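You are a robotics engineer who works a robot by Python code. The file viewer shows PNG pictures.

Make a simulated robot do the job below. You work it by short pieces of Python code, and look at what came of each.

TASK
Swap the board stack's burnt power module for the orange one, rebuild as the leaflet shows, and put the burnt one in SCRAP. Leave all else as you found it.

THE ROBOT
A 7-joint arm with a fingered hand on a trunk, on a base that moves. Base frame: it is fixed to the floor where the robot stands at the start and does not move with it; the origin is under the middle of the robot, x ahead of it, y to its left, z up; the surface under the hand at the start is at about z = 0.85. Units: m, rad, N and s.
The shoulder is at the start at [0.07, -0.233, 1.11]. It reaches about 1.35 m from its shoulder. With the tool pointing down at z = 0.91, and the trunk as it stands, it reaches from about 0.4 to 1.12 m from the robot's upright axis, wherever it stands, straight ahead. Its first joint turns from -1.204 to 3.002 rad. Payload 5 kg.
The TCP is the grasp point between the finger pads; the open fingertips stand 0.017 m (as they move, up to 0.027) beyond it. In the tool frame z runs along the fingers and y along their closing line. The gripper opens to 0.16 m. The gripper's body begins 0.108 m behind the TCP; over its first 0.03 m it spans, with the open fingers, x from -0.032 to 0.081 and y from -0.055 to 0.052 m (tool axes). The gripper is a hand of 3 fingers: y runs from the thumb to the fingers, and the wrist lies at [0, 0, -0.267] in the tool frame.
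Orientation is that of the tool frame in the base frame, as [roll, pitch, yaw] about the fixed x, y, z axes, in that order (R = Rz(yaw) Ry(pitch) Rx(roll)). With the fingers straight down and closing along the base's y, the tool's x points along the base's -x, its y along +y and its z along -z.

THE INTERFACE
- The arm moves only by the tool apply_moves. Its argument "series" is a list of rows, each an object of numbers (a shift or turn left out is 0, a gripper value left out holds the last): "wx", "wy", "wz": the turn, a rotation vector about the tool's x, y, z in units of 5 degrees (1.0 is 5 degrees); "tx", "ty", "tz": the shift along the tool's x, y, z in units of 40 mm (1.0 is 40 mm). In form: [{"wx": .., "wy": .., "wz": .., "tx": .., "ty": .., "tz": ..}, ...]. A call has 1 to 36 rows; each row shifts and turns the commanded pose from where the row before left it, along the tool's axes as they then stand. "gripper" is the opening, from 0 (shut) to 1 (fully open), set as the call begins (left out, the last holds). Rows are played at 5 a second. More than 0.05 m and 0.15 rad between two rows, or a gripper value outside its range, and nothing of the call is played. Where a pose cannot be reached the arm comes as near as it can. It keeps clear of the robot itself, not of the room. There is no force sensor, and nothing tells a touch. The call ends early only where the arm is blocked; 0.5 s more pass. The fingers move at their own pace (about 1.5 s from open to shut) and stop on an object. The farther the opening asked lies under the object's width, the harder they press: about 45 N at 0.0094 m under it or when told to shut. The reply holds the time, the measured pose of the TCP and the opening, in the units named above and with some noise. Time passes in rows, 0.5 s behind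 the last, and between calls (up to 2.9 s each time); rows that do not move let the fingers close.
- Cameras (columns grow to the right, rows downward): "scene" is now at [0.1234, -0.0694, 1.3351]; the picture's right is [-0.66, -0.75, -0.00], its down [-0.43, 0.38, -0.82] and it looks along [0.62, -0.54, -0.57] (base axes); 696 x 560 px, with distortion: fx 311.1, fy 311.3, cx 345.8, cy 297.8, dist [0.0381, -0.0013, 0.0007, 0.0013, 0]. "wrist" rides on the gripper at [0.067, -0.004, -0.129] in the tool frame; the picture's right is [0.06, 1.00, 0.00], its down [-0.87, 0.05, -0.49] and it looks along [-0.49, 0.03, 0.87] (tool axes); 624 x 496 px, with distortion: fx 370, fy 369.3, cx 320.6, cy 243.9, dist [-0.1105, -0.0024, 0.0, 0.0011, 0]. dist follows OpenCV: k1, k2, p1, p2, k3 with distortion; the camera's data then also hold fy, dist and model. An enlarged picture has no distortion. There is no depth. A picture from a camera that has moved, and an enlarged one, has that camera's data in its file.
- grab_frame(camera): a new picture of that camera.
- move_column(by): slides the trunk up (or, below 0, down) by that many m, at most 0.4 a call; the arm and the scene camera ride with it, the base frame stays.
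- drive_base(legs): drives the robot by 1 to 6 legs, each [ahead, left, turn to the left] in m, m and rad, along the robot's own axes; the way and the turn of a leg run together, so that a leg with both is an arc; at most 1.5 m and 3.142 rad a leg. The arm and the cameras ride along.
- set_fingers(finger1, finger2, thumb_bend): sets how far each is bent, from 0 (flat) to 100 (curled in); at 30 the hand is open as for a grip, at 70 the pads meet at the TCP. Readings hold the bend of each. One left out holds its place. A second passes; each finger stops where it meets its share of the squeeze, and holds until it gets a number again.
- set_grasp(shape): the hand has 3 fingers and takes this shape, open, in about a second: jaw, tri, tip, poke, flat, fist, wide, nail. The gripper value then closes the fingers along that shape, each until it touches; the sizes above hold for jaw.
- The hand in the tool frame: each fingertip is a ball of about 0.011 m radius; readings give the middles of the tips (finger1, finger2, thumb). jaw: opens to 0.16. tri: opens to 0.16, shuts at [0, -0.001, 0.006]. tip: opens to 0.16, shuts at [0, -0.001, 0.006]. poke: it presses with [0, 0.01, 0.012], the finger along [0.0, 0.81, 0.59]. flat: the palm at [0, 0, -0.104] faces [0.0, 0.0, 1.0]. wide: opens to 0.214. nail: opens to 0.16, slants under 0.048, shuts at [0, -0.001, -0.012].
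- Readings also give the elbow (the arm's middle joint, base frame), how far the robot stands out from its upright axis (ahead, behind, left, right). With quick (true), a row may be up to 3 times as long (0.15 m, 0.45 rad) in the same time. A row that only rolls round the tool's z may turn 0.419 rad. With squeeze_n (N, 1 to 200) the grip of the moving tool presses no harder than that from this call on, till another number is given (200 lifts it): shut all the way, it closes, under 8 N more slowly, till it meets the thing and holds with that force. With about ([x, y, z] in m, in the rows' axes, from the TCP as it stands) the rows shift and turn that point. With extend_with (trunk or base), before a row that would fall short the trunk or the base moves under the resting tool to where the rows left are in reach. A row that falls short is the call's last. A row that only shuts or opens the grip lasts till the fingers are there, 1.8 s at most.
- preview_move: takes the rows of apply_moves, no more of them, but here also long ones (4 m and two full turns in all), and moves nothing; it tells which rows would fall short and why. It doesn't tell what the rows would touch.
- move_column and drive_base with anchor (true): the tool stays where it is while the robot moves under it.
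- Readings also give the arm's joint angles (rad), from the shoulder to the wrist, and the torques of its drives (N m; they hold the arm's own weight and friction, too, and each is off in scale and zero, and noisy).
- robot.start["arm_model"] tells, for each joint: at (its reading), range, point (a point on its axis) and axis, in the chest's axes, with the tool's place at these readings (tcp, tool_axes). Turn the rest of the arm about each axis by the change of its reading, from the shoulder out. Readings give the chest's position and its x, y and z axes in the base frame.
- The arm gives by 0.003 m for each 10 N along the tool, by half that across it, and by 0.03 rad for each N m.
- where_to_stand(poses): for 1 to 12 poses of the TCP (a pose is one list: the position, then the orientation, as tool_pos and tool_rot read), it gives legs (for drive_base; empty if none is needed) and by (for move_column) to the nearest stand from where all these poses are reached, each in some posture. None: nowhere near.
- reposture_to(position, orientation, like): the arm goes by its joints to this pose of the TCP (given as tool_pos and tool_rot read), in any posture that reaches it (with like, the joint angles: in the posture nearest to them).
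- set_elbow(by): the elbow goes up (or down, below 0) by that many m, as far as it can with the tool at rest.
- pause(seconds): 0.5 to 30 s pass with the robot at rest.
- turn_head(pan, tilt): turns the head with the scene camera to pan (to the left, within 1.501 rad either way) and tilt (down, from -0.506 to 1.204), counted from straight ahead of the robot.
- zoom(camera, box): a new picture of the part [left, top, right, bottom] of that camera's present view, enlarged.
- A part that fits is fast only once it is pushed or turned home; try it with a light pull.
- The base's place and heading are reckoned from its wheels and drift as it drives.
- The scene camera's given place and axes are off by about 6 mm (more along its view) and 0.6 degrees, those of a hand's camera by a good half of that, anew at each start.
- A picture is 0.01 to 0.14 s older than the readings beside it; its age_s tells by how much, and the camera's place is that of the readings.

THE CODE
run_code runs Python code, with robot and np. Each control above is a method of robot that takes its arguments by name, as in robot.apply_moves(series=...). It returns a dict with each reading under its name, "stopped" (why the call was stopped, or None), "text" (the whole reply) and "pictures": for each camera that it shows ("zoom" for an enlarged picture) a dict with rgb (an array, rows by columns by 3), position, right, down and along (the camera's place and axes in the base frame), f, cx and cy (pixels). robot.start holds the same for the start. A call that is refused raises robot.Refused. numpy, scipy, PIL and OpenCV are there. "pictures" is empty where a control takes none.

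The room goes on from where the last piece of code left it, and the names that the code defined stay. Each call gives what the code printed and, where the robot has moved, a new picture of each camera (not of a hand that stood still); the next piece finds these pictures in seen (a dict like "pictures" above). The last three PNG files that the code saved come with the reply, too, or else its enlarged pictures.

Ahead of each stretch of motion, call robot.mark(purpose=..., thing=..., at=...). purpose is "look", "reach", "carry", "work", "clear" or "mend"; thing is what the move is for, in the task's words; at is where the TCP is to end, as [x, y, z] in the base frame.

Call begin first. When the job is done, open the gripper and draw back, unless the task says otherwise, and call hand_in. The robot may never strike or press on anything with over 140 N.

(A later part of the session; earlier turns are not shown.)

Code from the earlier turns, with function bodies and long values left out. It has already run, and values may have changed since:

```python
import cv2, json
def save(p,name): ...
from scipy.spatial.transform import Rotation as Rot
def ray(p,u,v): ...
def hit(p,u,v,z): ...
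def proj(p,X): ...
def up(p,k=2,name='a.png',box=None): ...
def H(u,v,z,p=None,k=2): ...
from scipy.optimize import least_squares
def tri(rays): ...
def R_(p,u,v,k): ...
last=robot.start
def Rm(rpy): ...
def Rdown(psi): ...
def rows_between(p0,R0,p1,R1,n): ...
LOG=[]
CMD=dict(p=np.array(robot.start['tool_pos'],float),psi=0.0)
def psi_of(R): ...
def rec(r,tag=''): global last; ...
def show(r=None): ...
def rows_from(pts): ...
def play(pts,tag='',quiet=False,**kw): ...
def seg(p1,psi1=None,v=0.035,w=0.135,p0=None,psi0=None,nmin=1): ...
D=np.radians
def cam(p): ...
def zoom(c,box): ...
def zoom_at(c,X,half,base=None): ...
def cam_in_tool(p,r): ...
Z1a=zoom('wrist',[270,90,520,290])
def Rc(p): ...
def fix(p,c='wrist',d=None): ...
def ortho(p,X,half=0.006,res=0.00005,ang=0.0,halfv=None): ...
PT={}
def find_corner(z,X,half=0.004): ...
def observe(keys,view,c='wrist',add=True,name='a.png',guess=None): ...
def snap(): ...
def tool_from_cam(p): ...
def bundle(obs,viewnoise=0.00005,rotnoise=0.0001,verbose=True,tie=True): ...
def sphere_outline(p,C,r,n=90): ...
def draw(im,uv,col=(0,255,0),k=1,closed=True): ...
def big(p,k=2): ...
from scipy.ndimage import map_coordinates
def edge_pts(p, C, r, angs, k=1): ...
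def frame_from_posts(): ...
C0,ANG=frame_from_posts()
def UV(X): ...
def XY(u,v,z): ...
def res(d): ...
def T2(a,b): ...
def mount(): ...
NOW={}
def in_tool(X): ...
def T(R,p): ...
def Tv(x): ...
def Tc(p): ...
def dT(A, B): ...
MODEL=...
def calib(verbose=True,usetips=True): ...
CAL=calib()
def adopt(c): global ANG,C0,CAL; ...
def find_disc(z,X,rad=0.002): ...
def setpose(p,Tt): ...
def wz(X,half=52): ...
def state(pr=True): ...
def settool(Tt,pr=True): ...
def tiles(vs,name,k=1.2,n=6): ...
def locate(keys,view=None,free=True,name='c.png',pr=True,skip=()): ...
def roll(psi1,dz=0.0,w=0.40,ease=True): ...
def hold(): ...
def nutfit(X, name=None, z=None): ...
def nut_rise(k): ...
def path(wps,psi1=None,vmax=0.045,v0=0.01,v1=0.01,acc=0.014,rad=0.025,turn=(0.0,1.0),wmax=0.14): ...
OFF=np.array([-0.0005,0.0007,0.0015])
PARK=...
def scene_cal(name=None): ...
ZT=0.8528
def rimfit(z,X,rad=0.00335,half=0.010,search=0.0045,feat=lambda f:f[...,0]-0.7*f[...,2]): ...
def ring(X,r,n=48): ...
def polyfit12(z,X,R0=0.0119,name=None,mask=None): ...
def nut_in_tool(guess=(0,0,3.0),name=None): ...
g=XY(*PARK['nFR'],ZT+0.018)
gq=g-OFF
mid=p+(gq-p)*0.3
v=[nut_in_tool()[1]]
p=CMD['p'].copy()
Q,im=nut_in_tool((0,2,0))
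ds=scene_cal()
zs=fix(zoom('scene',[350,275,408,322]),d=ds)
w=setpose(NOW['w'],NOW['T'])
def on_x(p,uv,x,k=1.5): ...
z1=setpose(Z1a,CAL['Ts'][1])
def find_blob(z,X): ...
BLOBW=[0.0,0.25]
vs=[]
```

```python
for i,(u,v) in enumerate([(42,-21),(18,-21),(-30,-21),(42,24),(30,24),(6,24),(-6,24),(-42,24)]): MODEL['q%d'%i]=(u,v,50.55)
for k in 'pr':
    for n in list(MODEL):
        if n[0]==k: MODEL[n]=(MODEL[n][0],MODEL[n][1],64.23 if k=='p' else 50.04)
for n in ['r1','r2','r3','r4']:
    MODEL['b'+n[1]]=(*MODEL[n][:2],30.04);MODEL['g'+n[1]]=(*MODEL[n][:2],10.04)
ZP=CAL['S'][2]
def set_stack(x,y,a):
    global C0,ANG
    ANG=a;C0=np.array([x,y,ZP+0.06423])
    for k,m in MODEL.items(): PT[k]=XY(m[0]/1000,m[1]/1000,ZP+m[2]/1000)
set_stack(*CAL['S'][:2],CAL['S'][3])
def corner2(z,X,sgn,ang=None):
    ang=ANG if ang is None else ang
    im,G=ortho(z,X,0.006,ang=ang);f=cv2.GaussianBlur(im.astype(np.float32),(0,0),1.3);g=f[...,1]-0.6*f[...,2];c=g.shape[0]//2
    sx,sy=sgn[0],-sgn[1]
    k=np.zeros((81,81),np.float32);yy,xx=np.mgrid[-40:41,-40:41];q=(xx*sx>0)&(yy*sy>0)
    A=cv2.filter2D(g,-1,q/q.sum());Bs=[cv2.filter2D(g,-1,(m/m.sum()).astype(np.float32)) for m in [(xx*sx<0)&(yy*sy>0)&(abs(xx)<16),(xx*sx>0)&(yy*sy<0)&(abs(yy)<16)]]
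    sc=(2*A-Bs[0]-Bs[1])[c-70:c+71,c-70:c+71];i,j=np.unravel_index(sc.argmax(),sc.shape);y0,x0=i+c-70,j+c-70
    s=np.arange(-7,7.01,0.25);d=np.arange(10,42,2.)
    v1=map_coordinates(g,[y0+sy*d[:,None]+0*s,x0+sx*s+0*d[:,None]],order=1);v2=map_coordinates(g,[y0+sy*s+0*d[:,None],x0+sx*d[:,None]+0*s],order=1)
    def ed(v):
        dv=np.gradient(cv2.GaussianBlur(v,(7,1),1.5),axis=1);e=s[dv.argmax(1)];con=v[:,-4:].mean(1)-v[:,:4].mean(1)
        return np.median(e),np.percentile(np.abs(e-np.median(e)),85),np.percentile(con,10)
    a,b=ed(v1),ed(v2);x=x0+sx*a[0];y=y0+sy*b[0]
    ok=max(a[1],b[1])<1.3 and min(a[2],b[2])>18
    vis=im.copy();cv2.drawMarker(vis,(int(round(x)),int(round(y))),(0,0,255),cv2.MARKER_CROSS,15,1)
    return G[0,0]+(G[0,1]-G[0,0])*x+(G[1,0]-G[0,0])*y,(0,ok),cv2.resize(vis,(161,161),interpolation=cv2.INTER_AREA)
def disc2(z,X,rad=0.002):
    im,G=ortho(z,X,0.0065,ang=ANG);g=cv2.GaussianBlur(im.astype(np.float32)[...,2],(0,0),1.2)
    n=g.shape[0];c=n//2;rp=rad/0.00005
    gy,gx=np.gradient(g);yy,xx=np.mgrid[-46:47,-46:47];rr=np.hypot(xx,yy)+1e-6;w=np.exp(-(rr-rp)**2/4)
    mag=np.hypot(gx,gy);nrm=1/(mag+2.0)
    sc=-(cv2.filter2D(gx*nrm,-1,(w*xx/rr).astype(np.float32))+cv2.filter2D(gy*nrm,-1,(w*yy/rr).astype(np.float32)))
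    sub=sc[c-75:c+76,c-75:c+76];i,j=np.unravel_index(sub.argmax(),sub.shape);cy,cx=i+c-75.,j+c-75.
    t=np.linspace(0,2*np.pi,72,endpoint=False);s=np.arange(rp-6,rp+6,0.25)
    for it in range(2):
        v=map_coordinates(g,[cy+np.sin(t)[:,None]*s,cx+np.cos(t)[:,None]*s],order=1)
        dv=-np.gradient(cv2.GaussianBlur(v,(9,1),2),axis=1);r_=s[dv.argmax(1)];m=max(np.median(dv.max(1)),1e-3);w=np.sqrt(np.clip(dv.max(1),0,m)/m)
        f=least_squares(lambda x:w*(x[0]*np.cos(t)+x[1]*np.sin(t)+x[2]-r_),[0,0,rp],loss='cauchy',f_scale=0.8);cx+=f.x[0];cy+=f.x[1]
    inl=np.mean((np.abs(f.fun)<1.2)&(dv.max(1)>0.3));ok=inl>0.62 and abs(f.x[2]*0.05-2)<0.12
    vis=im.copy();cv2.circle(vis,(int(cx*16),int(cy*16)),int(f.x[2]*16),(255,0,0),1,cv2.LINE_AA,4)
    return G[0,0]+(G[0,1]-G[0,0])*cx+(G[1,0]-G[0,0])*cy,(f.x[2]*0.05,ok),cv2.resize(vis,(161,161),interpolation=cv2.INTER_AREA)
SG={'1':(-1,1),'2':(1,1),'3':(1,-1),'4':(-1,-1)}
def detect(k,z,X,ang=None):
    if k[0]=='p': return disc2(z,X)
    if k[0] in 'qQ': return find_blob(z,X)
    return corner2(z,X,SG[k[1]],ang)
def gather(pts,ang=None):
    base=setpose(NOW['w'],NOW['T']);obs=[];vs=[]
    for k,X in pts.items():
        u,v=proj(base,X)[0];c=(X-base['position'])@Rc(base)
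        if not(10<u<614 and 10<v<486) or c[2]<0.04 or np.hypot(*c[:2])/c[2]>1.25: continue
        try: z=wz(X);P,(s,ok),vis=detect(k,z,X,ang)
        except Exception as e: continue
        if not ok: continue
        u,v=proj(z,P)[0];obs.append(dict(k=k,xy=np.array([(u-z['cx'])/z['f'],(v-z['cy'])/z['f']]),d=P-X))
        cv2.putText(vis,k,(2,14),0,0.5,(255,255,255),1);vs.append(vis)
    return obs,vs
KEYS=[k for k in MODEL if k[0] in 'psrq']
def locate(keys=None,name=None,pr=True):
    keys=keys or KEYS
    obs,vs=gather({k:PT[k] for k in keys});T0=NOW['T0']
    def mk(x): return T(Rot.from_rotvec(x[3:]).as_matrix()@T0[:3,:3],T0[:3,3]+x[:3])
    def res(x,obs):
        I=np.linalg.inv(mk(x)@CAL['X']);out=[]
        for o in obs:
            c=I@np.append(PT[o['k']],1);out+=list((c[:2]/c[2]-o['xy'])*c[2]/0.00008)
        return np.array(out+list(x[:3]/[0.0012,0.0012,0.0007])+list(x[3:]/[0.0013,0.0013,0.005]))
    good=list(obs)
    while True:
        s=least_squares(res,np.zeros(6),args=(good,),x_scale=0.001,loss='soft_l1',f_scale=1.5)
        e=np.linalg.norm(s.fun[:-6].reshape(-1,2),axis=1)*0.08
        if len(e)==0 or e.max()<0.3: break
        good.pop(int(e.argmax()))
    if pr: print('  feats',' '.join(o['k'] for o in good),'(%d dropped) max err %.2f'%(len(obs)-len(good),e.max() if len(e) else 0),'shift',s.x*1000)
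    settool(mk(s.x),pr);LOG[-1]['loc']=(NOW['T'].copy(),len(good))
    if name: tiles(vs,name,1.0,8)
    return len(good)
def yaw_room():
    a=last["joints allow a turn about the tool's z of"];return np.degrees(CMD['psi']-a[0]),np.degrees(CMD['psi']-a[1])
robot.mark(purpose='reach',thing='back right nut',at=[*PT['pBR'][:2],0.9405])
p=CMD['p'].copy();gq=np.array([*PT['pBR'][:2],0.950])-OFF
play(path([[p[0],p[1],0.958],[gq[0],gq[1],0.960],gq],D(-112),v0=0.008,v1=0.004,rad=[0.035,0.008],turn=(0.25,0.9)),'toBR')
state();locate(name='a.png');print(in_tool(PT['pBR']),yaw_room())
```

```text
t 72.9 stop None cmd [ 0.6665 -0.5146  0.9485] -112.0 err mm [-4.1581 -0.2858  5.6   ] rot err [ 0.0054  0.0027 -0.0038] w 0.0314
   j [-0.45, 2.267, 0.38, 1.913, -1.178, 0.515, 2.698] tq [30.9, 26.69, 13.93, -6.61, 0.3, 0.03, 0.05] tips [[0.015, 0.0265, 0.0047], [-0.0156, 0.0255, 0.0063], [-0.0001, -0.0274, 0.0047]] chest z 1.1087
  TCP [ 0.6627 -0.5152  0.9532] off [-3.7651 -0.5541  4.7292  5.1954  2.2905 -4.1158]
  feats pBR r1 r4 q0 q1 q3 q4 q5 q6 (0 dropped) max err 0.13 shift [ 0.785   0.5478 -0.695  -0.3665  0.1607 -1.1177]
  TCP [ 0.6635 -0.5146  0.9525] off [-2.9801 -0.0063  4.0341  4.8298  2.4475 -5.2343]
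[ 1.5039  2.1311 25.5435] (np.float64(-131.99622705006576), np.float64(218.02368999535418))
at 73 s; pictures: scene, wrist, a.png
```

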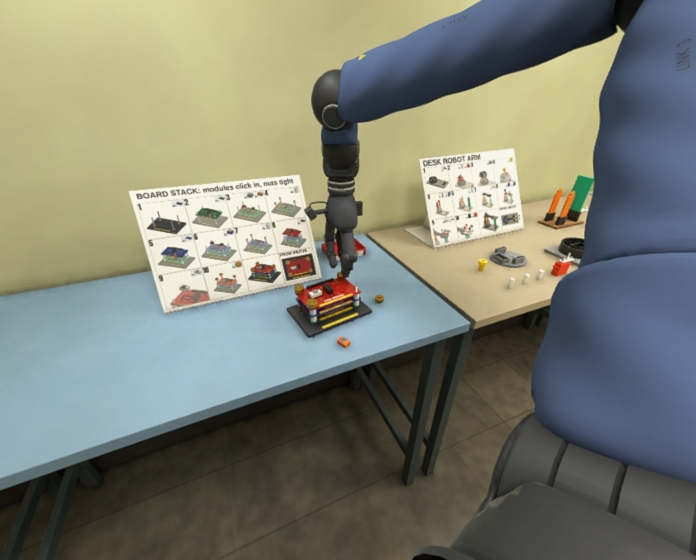

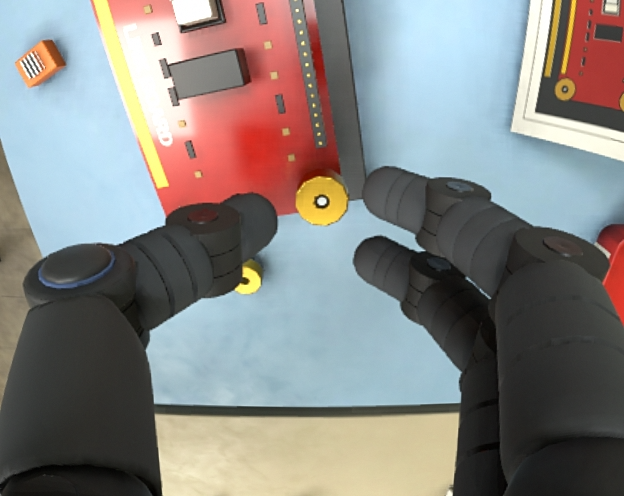

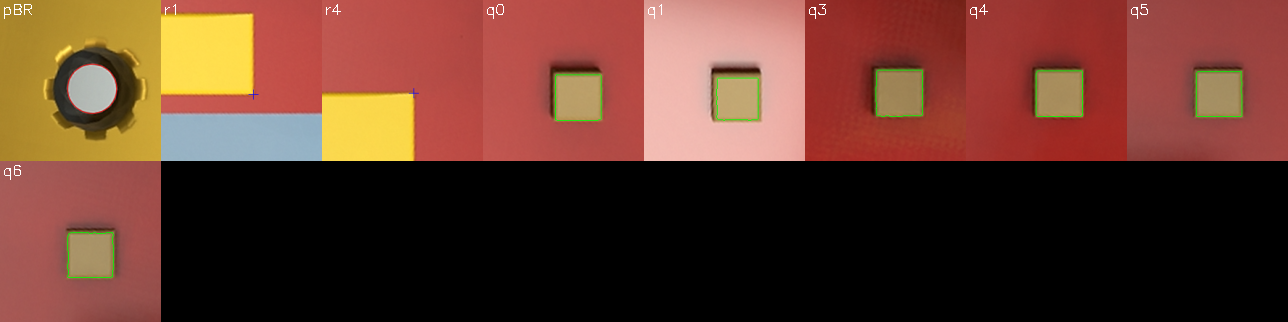

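```python
def at_nut(k,psi,z,cy=0.0032,off=None):
    off=OFF if off is None else off
    return np.array([*PT[k][:2],z])-Rdown(psi)@np.array([0,cy,0])-off
def orbit(k,psi1,z0,z1,cy=0.0032,w=0.40,psi0=None,off=None):
    psi0=CMD['psi'] if psi0 is None else psi0
    d=psi1-psi0;n=max(1,int(np.ceil(abs(d)/w+(1 if abs(d)>w else 0))));ws=np.ones(n)
    if n>2: ws[0]=ws[-1]=0.5
    f=np.cumsum(ws)/ws.sum()
    return [(at_nut(k,psi0+d*x,z0+(z1-z0)*x,cy,off),psi0+d*x) for x in f]
ZN=PT['pBR'][2]+0.00055
play(seg(at_nut('pBR',D(-122),0.9455),D(-122),v=0.003)+[(at_nut('pBR',D(-122),0.9455),D(-122))],'hover',gripper=0.006/0.16)
state();locate();print(in_tool(PT['pBR']),yaw_room())
up(wz(PT['pBR'],70),1.5,'a.png');up(zoom('scene',[315,250,373,297]),1.5,'b.png')
```

```text
t 73.9 stop None cmd [ 0.6637 -0.5129  0.944 ] -122.0 err mm [-1.2443  1.4185  3.1   ] rot err [ 0.0031 -0.0026  0.0017] w 0.0086
   j [-0.461, 2.253, 0.398, 1.925, -1.185, 0.496, 2.876] tq [32.08, 24.67, 12.69, -7.45, 0.27, -0.04, 0.07] tips [[0.0154, 0.0138, 0.0062], [-0.0152, 0.0132, 0.0059], [0.0006, -0.0137, 0.004]] chest z 1.1103
  TCP [ 0.663 -0.512  0.947] off [-0.7189  0.8996  3.037   2.829  -1.4027  1.4946]
  feats pBR r1 r2 r3 r4 q0 q1 q2 q3 q4 q5 q6 (0 dropped) max err 0.14 shift [-1.1259 -0.059  -0.3299 -0.887   0.3306 -0.8111]
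  TCP [ 0.6619 -0.5121  0.9467] off [-1.8448  0.8406  2.7071  1.9417 -1.0725  0.6837]
[ 0.5467  4.4177 19.7202] (np.float64(-132.02676141478938), np.float64(217.99315563063053))
at 74 s; pictures: scene, wrist, a.png, b.png
```

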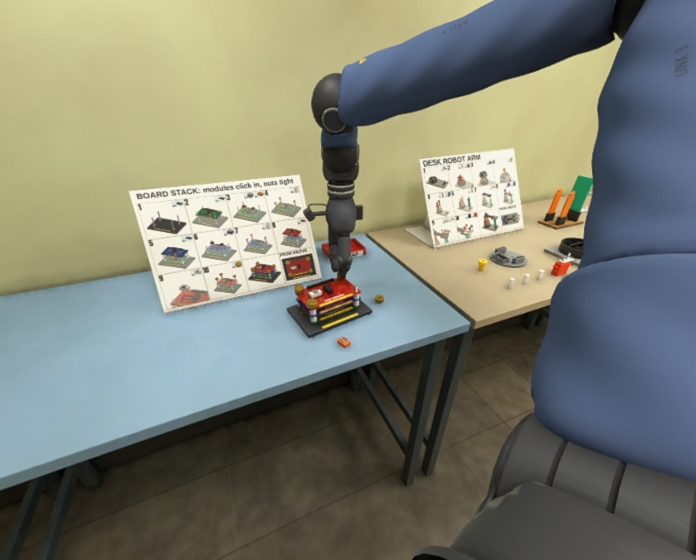

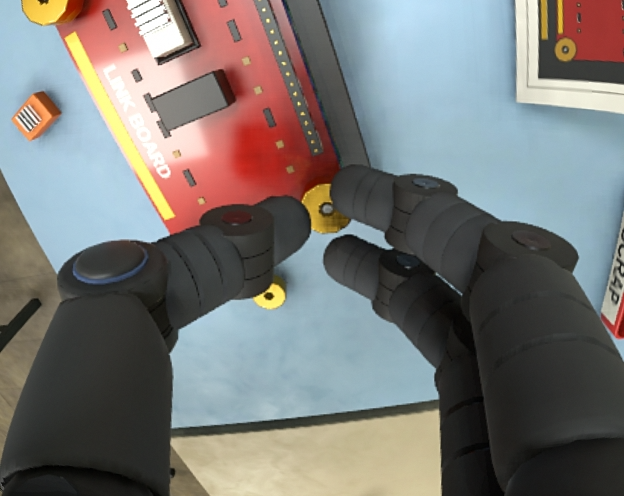

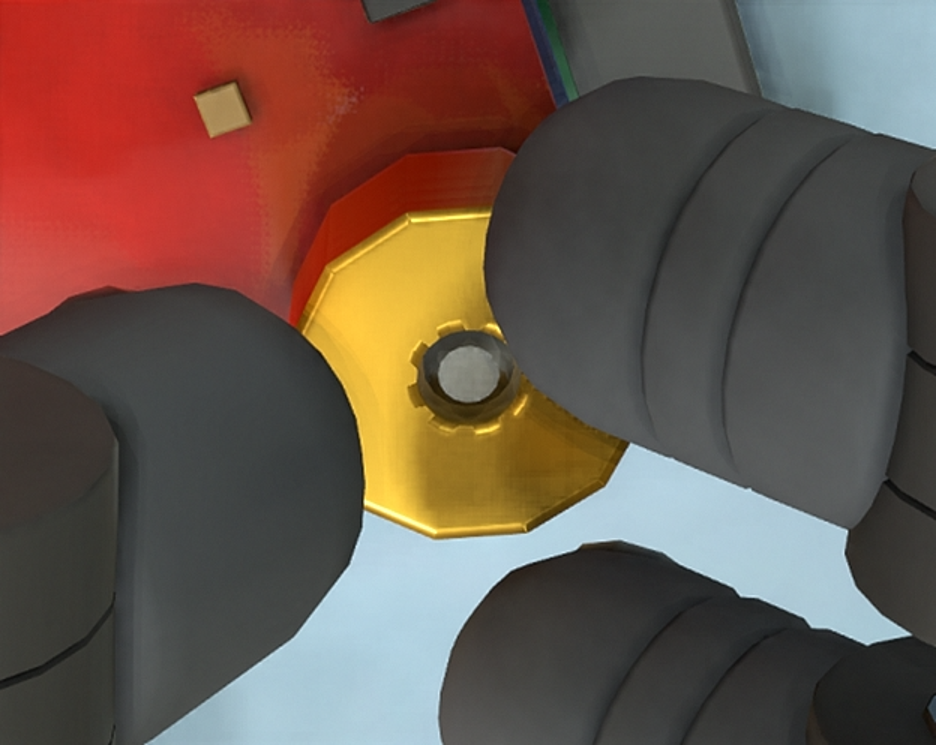

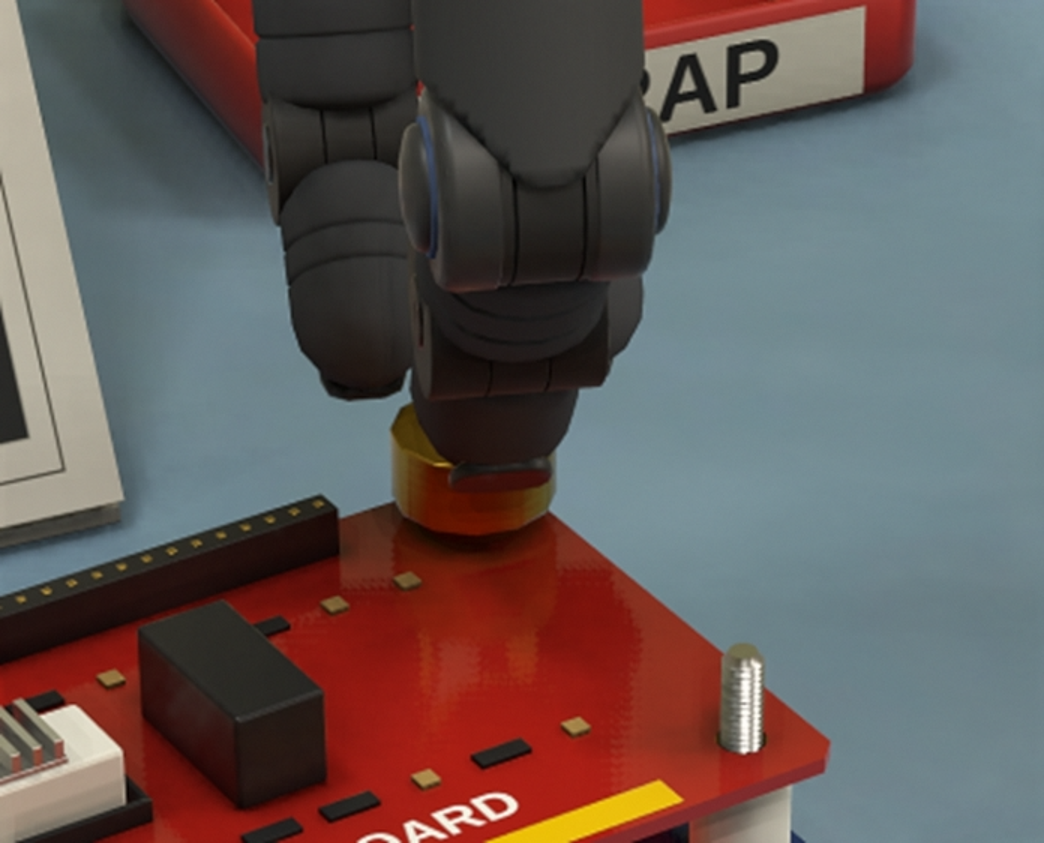

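```python
def nut_state(k):
    X=PT[k];z=wz(X);Pp,(s,ok),_=disc2(z,X);Pn,r_,vis=rimfit(z,X,feat=lambda f:f[...,0])
    if not ok or np.linalg.norm(Pp-X)>0.0008: Pp=X
    o=z['position'];h=(Pp-o)[:2];L=np.linalg.norm(h);h/=L;d=(Pn-Pp)[:2]
    al=d@h;rise=(o[2]-X[2])*al/(L+al)
    print('  nut top over post tip mm %.2f'%(rise*1000),'-> turns %.2f'%(rise*1000-0.55),'sideways %.2f'%((d[0]*h[1]-d[1]*h[0])*1000),'bore r %.2f'%r_,'tip seen',ok)
    return rise,ortho(z,X,0.015,0.00007,ANG)[0]
OB=np.array([-0.001,0.0007,0.0018])
robot.mark(purpose='work',thing='back right nut',at=[*PT['pBR'][:2],0.941])
v=[nut_state('pBR')[1]]
pts=seg(at_nut('pBR',CMD['psi'],0.9388,0.0035,OB),v=0.0035);pts+=[pts[-1]]+orbit('pBR',D(-52),0.9388,0.9388,0.0035,w=0.25,off=OB)
play(pts,'br1',squeeze_n=20);state();locate();print(in_tool(PT['pBR']))
v.append(nut_state('pBR')[1]);tiles(v,'a.png');up(zoom('scene',[315,250,373,297]),1.5,'b.png')
```

```text
nut top over post tip mm 0.64 -> turns 0.09 sideways -0.00 bore r 3.38 tip seen True
t 76.4 stop None cmd [ 0.6642 -0.5168  0.937 ] -52.0 err mm [1.4    1.7691 7.1   ] rot err [ 0.0005 -0.0055 -0.002 ] w 0.0078
   j [-0.422, 2.328, 0.278, 1.927, -1.058, 0.531, 1.682] tq [22.37, 22.84, 6.78, -2.44, 0.17, 0.78, 0.03] tips [[0.0151, 0.012, 0.0062], [-0.0156, 0.014, 0.0057], [0.0001, -0.0157, 0.0044]] chest z 1.1095
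  TCP [ 0.6649 -0.5152  0.9442] off [ 0.6564  1.5916  7.1635  1.5943 -5.3531 -1.6935]
  feats pFR pBR pBL s1 s4 r1 r4 q0 q1 q3 q4 q5 q6 q7 (0 dropped) max err 0.07 shift [-0.0432 -0.9138  0.4149 -0.6849 -0.3154 -0.0572]
  TCP [ 0.6648 -0.5161  0.9446] off [ 0.6132  0.6778  7.5784  0.9095 -5.6691 -1.7487]
[ 1.0633  2.1521 17.599 ]
  nut top over post tip mm 0.76 -> turns 0.21 sideways 0.01 bore r 3.37 tip seen True
at 76 s; pictures: scene, wrist, a.png, b.png
```

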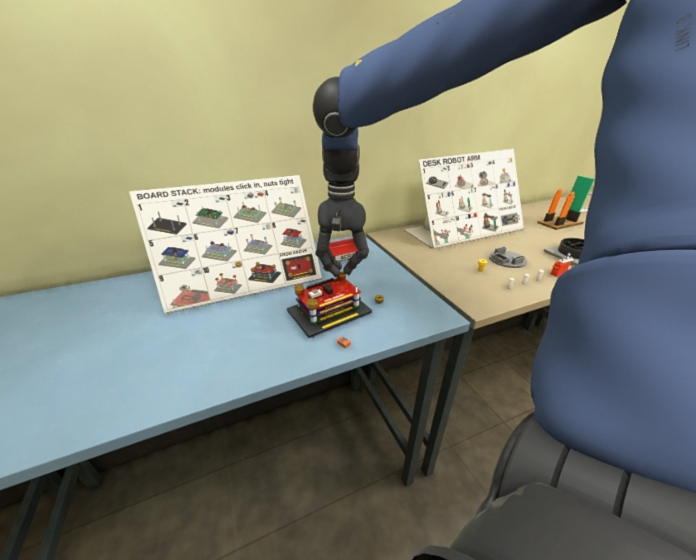

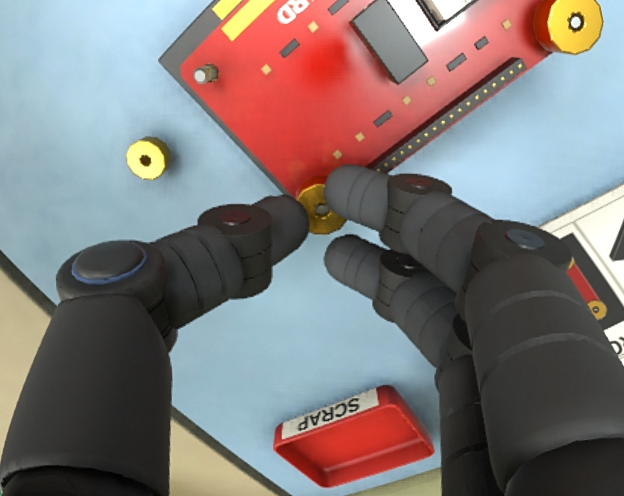

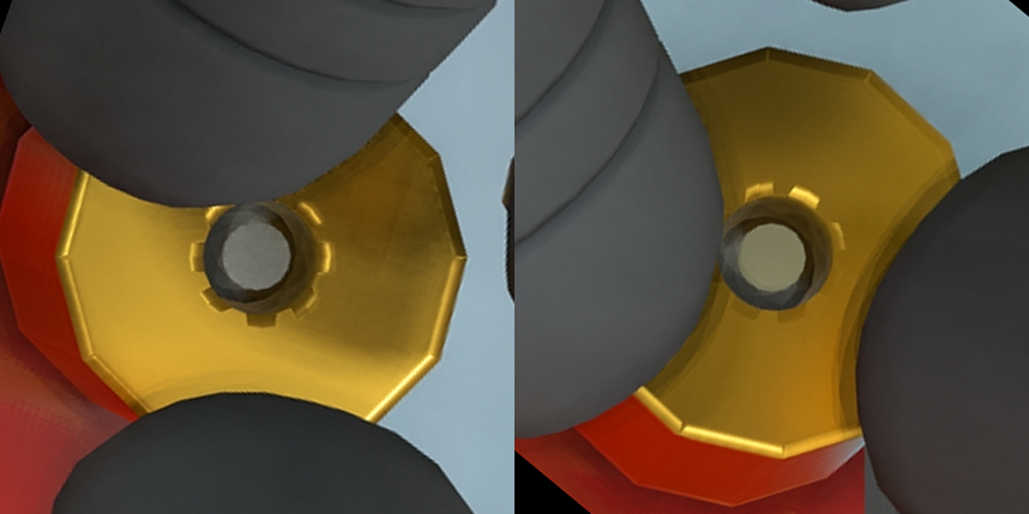

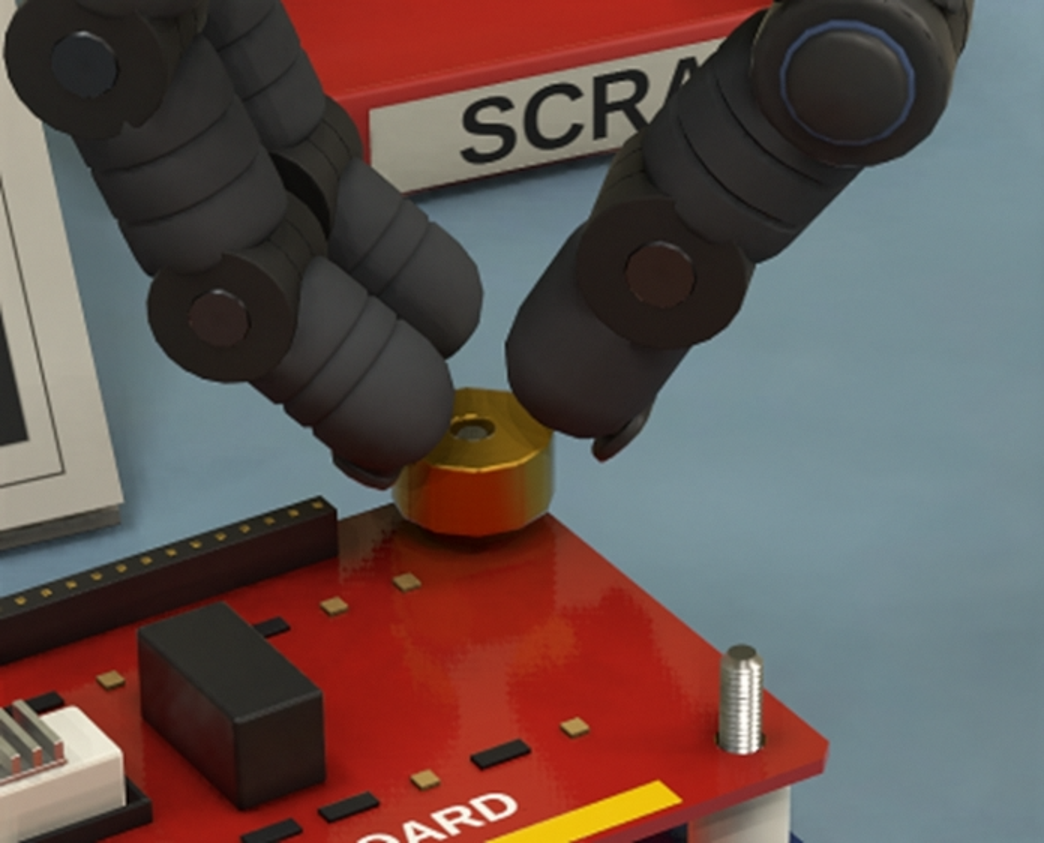

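```python
def top_stroke(k,a0,a1,turns0,off,first=None,pre=0.003,check=True,**kw):
    # wind to a0 clear of the nut, press the shut fingertips on its top, turn to a1
    zc=ZN+turns0*0.001+0.0178;zc1=zc+(a1-a0)/360*0.001;zc1=min(max(zc1,ZN+0.0178),ZN+0.0208)
    pts=[]
    up_=at_nut(k,CMD['psi'],zc+0.0035,0,off)
    if np.linalg.norm(up_-CMD['p'])>0.0005: pts+=[(up_,CMD['psi'])]
    if abs(CMD['psi']-D(a0))>1e-3: pts+=orbit(k,D(a0),zc+0.0035,zc+0.0035,0,off=off)
    pts+=[(at_nut(k,D(a0),zc-pre*0.3,0,off),D(a0)),(at_nut(k,D(a0),zc-pre,0,off),D(a0))]
    pts+=orbit(k,D(a1),zc-pre,zc1-pre,0,psi0=D(a0),off=off)
    assert len(pts)<=36,len(pts)
    play(pts,k+'top',quiet=not check,**kw)
    if check: state(False);locate();print('  post in tool',in_tool(PT[k]))
OB=np.array([-0.0003,0.0006,0.0013])
play([(at_nut('pBR',CMD['psi'],ZN+0.0002+0.0178+0.0035,0,OB),CMD['psi'])]+orbit('pBR',D(-75),ZN+0.0215,ZN+0.0215,0,off=OB)[-1:],'lift',quiet=True) if False else None
p1=at_nut('pBR',CMD['psi'],ZN+0.0215,0,OB)
play([(CMD['p']+[0,0,0.007],CMD['psi']),(p1,CMD['psi']-0.2)],'lift',quiet=True)
top_stroke('pBR',-122,212,0.17,OB,gripper=0.0,squeeze_n=5)
up(wz(PT['pBR'],70),1.5,'a.png');up(zoom('scene',[315,250,373,297]),1.5,'b.png')
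```

```text
Traceback (most recent call last):
  File "code41", line 16, in <module>
    play([(CMD['p']+[0,0,0.007],CMD['psi']),(p1,CMD['psi']-0.2)],'lift',quiet=True)
    ~~~~^^^^^^^^^^^^^^^^^^^^^^^^^^^^^^^^^^^^^^^^^^^^^^^^^^^^^^^^^^^^^^^^^^^^^^^^^^^
  File "code8", line 26, in play
    r=robot.apply_moves(series=rows_from(part),**kw)
Refused: row 2 steps farther than a row can; nothing moved
at 76 s; pictures: scene, wrist
```

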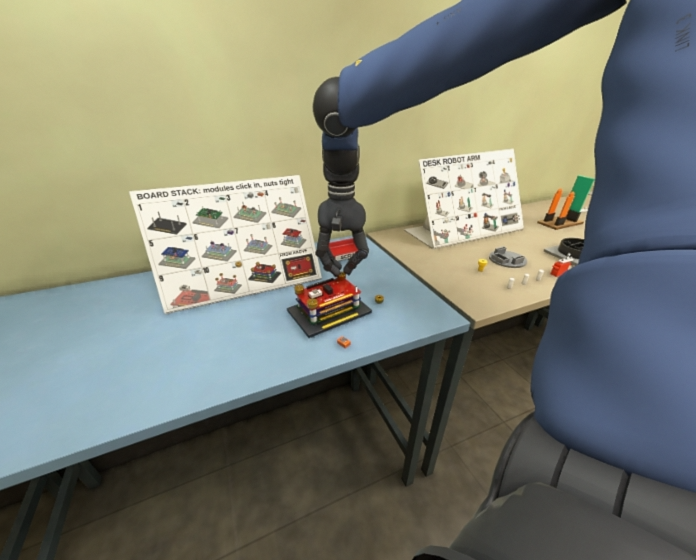

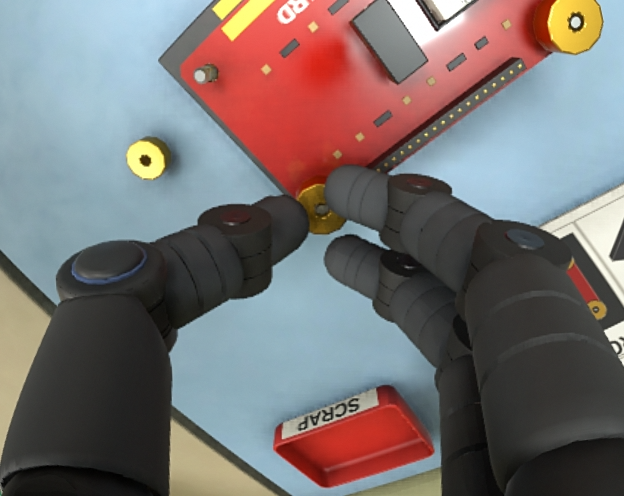

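```python
p1=at_nut('pBR',CMD['psi'],ZN+0.0215,0,OB)
play([(CMD['p']+[0,0,0.007],CMD['psi']),(p1,CMD['psi']-0.1)],'lift',quiet=True)
top_stroke('pBR',-122,212,0.17,OB,gripper=0.0,squeeze_n=5)
up(wz(PT['pBR'],70),1.5,'a.png');up(zoom('scene',[315,250,373,297]),1.5,'b.png')
```

```text
t 82.3 stop None cmd [ 0.6663 -0.5145  0.9421] 212.0 err mm [-1.8581  1.0142  3.5646] rot err [ 0.0055 -0.0001  0.0075] w 0.0002
   j [-0.37, 2.517, 0.049, 1.948, -0.761, 0.614, -2.841] tq [29.16, 22.2, 9.54, -7.55, 0.49, 0.29, 0.1] tips [[0.0154, 0.0054, 0.0051], [-0.0145, 0.0057, 0.0049], [-0.0007, -0.0068, 0.0032]] chest z 1.1098
  feats r2 r3 q2 q3 q4 q7 (1 dropped) max err 0.13 shift [ 0.6153 -0.1612 -1.0826  0.2091  0.5616 -0.6283]
  TCP [ 0.6646 -0.5135  0.9449] off [-1.622   1.0267  2.7496  4.6321  1.7507  6.2552]
  post in tool [ 0.8707  1.1548 17.8928]
at 82 s; pictures: scene, wrist, a.png, b.png
```

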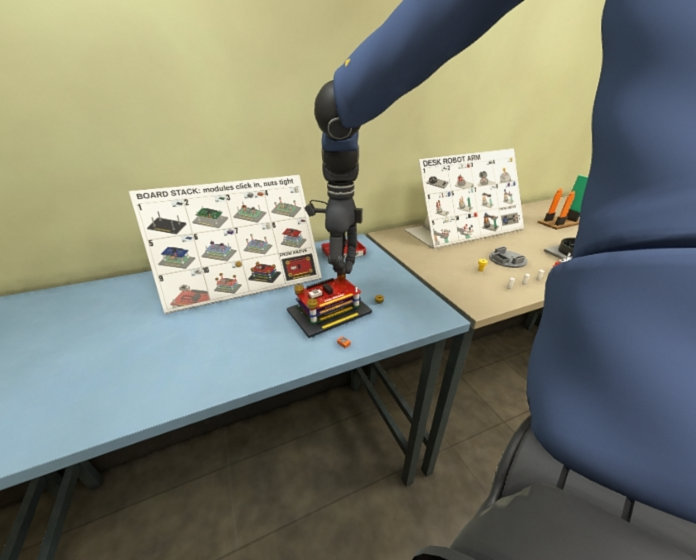

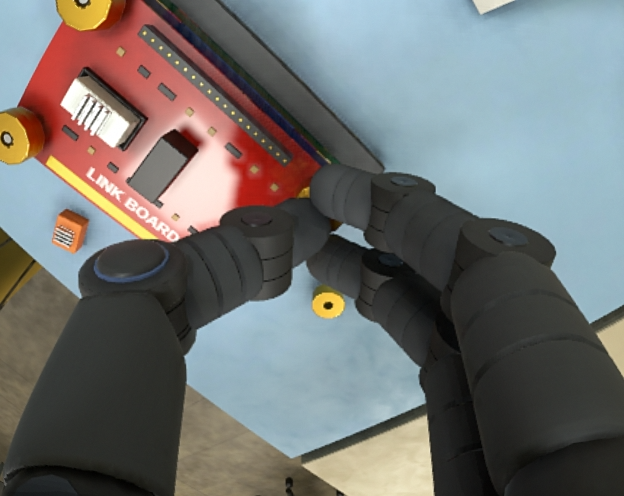

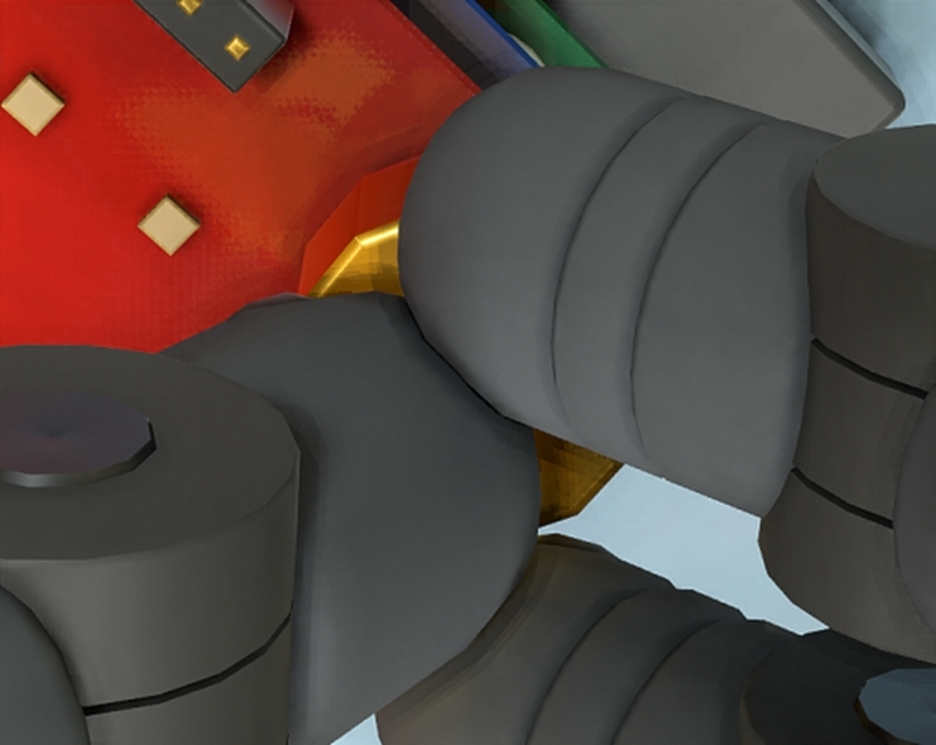

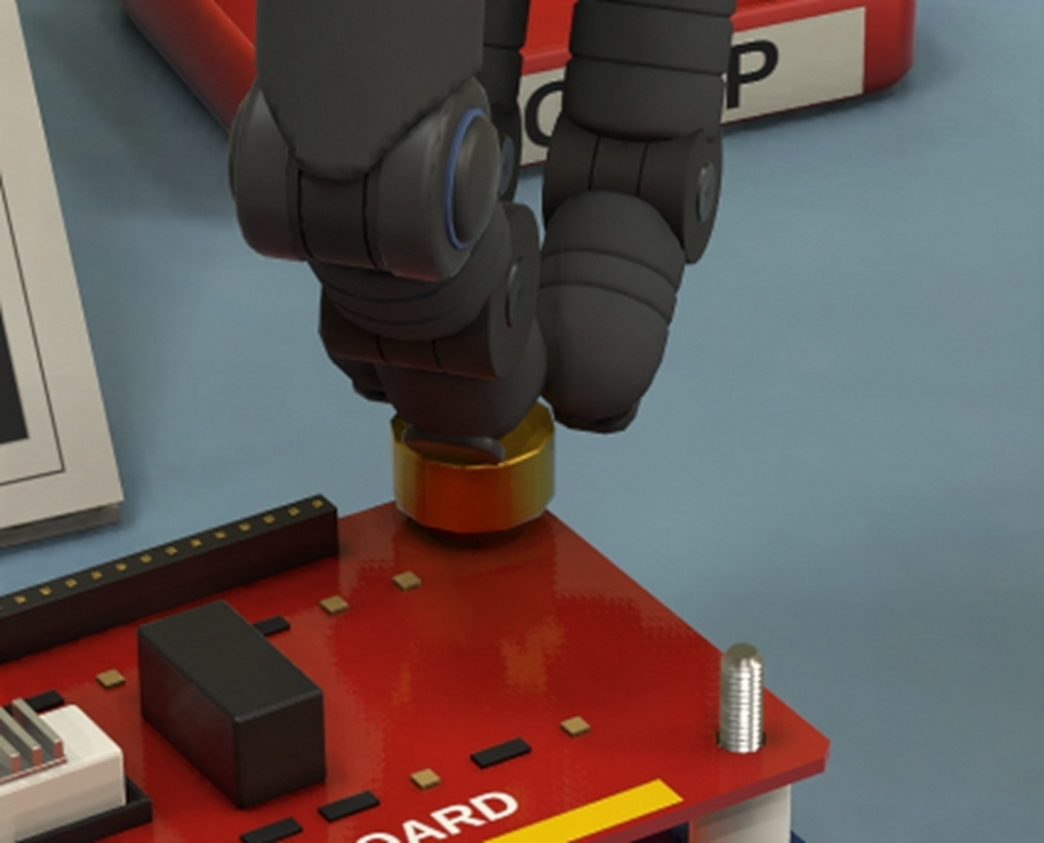

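```python
def top_stroke(k,a0,a1,turns0,off,pre=0.0026,check=True,**kw):
    # wind to a0 clear of the nut, press the shut fingertips on its top, turn to a1
    zc=ZN+turns0*0.001+0.0165;zc1=zc+(a1-a0)/360*0.001;zc1=min(max(zc1,ZN+0.0165),ZN+0.0195)
    pts=[];zu=zc+0.0038
    up_=at_nut(k,CMD['psi'],zu,0,off)
    if np.linalg.norm(up_-CMD['p'])>0.0005: pts+=[(up_,CMD['psi'])]
    if abs(CMD['psi']-D(a0))>1e-3: pts+=orbit(k,D(a0),zu,zu,0,w=0.415,off=off)
    pts+=[(at_nut(k,D(a0),zc-pre*0.6,0,off),D(a0)),(at_nut(k,D(a0),zc-pre,0,off),D(a0))]
    pts+=orbit(k,D(a1),zc-pre,zc1-pre,0,w=0.415,psi0=D(a0),off=off)
    play(pts,k+'top',quiet=not check,**kw)
    if check: state(False);locate();print('  post in tool',in_tool(PT[k]))
OB=np.array([-0.0008,0.0007,0.0013])
top_stroke('pBR',-122,212,1.1,OB);a=zoom('scene',[315,250,373,297])['rgb'][200:420,200:460]
top_stroke('pBR',-122,212,2.0,OB);b=zoom('scene',[315,250,373,297])['rgb'][200:420,200:460]
tiles([a,b],'a.png',2.5)
```

```text
t 90.2 stop None cmd [ 0.6668 -0.5146  0.9422] 212.0 err mm [-0.7581  2.0142  3.2346] rot err [-0.0008  0.0042  0.0075] w 0.0002
   j [-0.387, 2.449, 0.136, 1.937, -0.881, 0.59, -2.88] tq [29.08, 23.82, 11.06, -7.62, 0.6, 0.01, 0.13] tips [[0.0154, 0.0054, 0.0051], [-0.0145, 0.0057, 0.0049], [-0.0007, -0.0068, 0.0032]] chest z 1.1096
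  feats r2 r3 q1 q2 q3 q4 q7 (1 dropped) max err 0.12 shift [ 0.1206 -0.2799 -0.0901  1.0462  0.5896 -0.0335]
  TCP [ 0.6659 -0.5132  0.9451] off [-0.8368  1.4581  2.9171  0.7004  4.7077  7.5707]
  post in tool [-0.3102  0.7157 18.0939]
t 98.5 stop None cmd [ 0.6668 -0.5146  0.9431] 212.0 err mm [-0.5581  2.3142  2.5346] rot err [ 0.001  -0.0005  0.0025] w 0.0002
   j [-0.382, 2.459, 0.12, 1.939, -0.86, 0.592, -2.868] tq [31.67, 24.63, 10.83, -8.77, 0.05, 0.07, 0.08] tips [[0.0147, 0.0063, 0.0056], [-0.0145, 0.0057, 0.0049], [-0.0007, -0.0068, 0.0032]] chest z 1.1103
  feats r2 r3 q2 q3 q4 q6 q7 (1 dropped) max err 0.13 shift [-0.3155 -0.0375  0.3009  0.7127  1.1192 -0.6911]
  TCP [ 0.6663 -0.5132  0.9459] off [-0.4641  1.4055  2.8592  1.0267  0.863   1.8978]
  post in tool [-0.656   0.4442 18.9365]
at 98 s; pictures: scene, wrist, a.png
```

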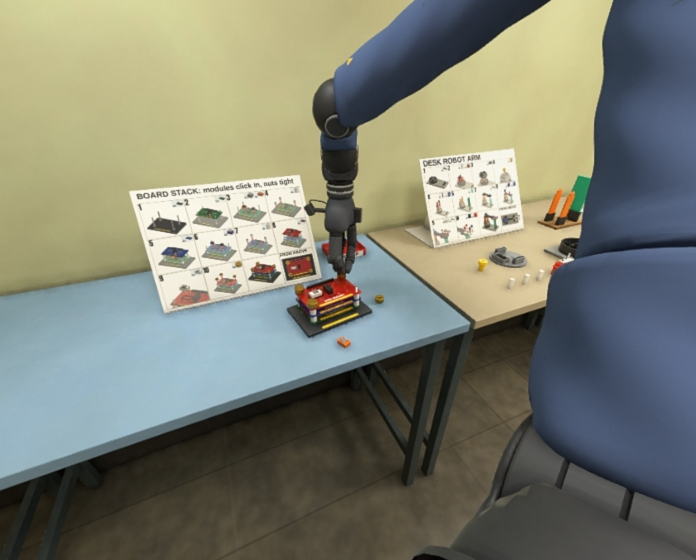

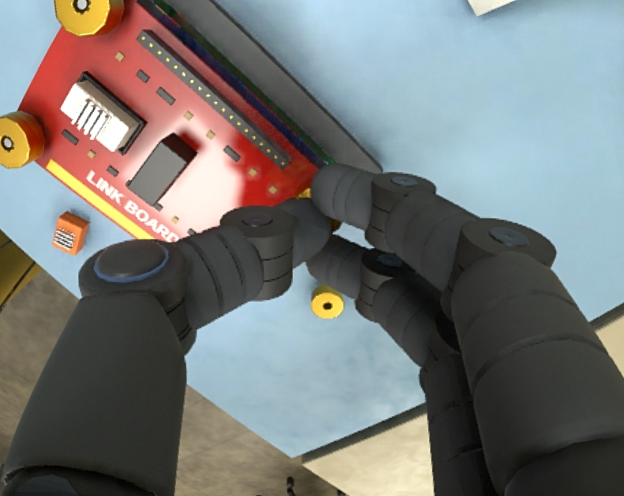

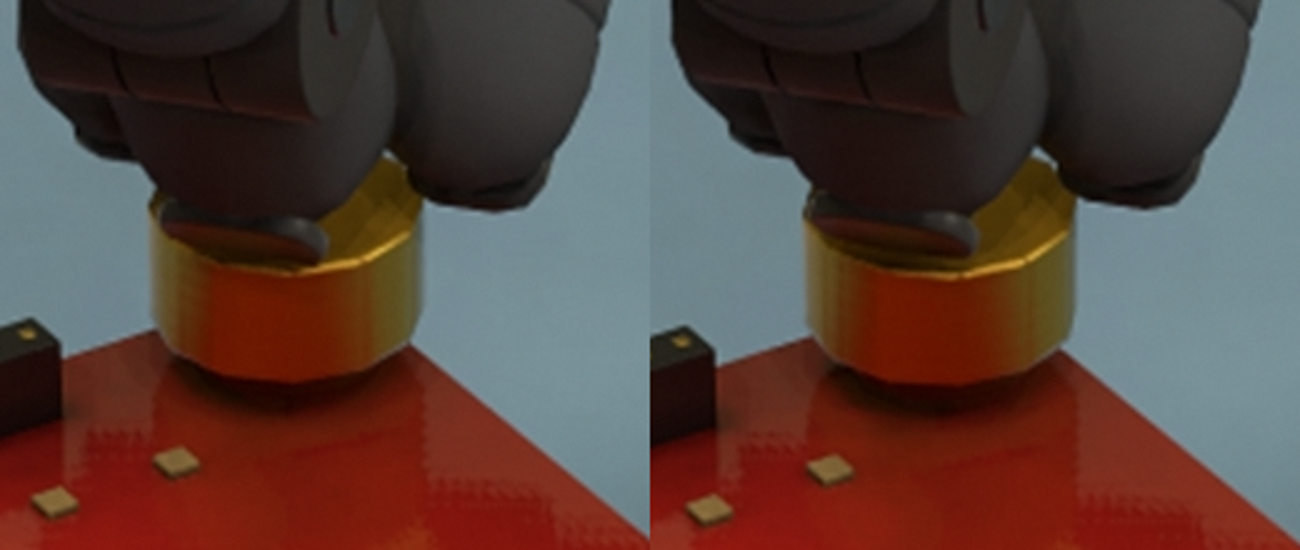

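```python
zu=ZN+0.003+0.0165+0.003
play([(at_nut('pBR',CMD['psi'],zu,0,OB),CMD['psi'])],'lift',quiet=True)
play(orbit('pBR',D(64),zu,zu,0,w=0.415,off=OB),'wind',gripper=0.19);state(False);locate();print(in_tool(PT['pBR']))
h,im=nut_state('pBR');tiles([im],'a.png',1.5)
```

```text
t 101.3 stop None cmd [ 0.6668 -0.5146  0.9487] 64.0 err mm [-1.6581  1.9142  1.6624] rot err [0.0038 0.001  0.0006] w 0.0298
   j [-0.473, 2.244, 0.421, 1.908, -1.21, 0.499, -0.386] tq [31.44, 27.13, 12.95, -6.2, 0.1, 0.0, 0.15] tips [[0.0161, 0.0249, 0.006], [-0.0159, 0.0266, 0.0058], [-0.0005, -0.0274, 0.0048]] chest z 1.1095
  feats pFR pBR pBL q3 q4 q6 q7 (0 dropped) max err 0.18 shift [ 0.7094 -0.8466  0.4308 -0.2252 -0.0686 -0.325 ]
  TCP [ 0.6665 -0.5151  0.951 ] off [-0.2217 -0.4667  2.2509  3.9282  0.2725  0.3277]
[-0.7136  0.9837 24.0055]
  nut top over post tip mm 1.56 -> turns 1.01 sideways -0.01 bore r 3.40 tip seen True
at 101 s; pictures: scene, wrist, a.png
```

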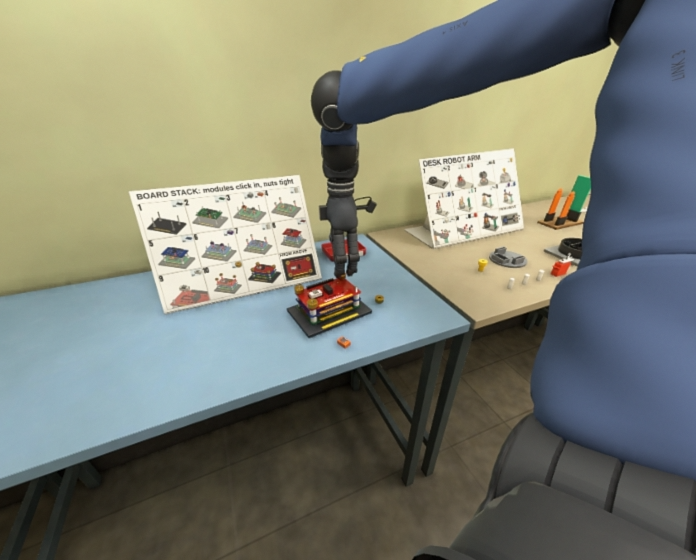

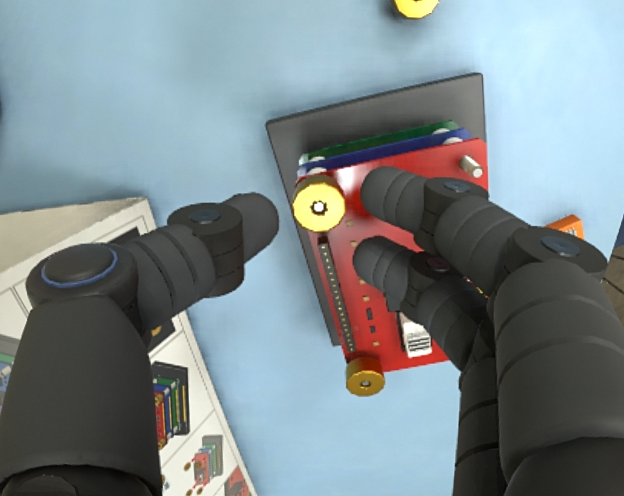

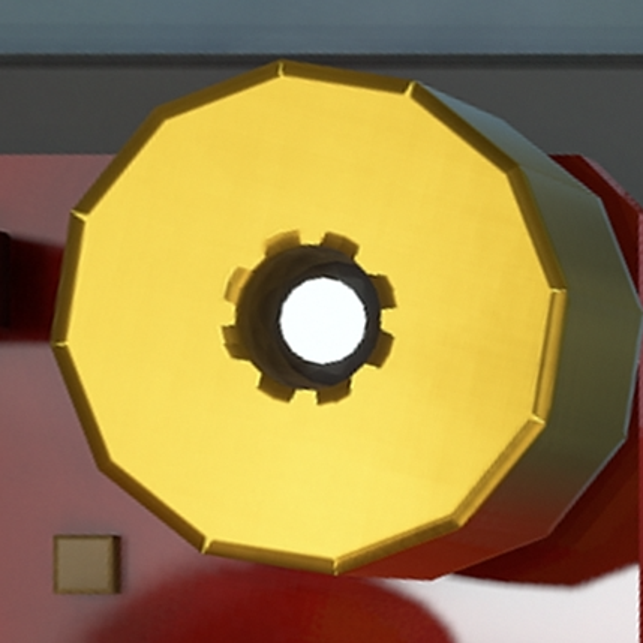

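```python
def top_turn(k,a1,turns0,off,pre=0.0045,**kw):
    a0=np.degrees(CMD['psi']);zc=ZN+turns0*0.001+0.0172;zc1=min(max(zc+(a1-a0)/360*0.001,ZN+0.0172),ZN+0.0202)
    pts=[(at_nut(k,D(a0),zc-pre*0.2,0,off),D(a0)),(at_nut(k,D(a0),zc-pre,0,off),D(a0))]+orbit(k,D(a1),zc-pre,zc1-pre,0,w=0.415,off=off)
    if 'gripper' in kw: pts=hold()+pts
    play(pts,k+'top',**kw);return zc1
def top_wind(k,a1,zc,off,**kw):
    zu=zc+0.0032
    play([(at_nut(k,CMD['psi'],zu,0,off),CMD['psi'])]+orbit(k,D(a1),zu,zu,0,w=0.415,off=off),k+'wind',**kw)
OB=np.array([-0.0007,0.0006,0.0017])
zc=top_turn('pBR',212,0.93,OB,gripper=0.0);state(False);locate();print(in_tool(PT['pBR']))
top_wind('pBR',-122,zc,OB,gripper=0.0,quiet=True);state(False);locate();print(in_tool(PT['pBR']))
z=wz(PT['pBR']);im,G=ortho(z,PT['pBR'],0.02,0.00007,ANG);tiles([im],'a.png',1.3)
up(zoom('scene',[315,250,373,297])['rgb'][200:420,200:460],3,'b.png')
```

```text
t 104.8 stop None cmd [ 0.6667 -0.5145  0.9399] 212.0 err mm [-0.2581  1.8142  6.0213] rot err [ 0.0046 -0.0006  0.0005] w 0.0001
   j [-0.393, 2.421, 0.164, 1.932, -0.916, 0.581, -2.887] tq [27.05, 22.35, 7.64, -6.67, -0.65, -0.25, 0.13] tips [[0.0144, 0.0065, 0.0057], [-0.0156, 0.0076, 0.0058], [-0.0003, -0.0049, 0.0034]] chest z 1.1099
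  feats r2 r3 q1 q2 q3 q4 q7 (0 dropped) max err 0.10 shift [ 0.2896  0.0569 -0.0359  1.1648  0.7681  0.5197]
  TCP [ 0.667  -0.5128  0.9458] off [0.297  1.6868 5.941  5.8622 0.1125 1.1107]
[-1.4786  0.4865 18.8256]
  feats r1 r2 r3 r4 q0 q1 q2 q3 q4 q5 q6 (0 dropped) max err 0.11 shift [-0.6301  0.5907 -0.1997  0.3167  0.8783 -0.9024]
  TCP [ 0.665  -0.513   0.9514] off [-1.6467  1.5215  3.8097 -3.6728  1.7417 -3.22  ]
[-0.1771  1.2805 24.4024]
at 109 s; pictures: scene, wrist, a.png, b.png
```

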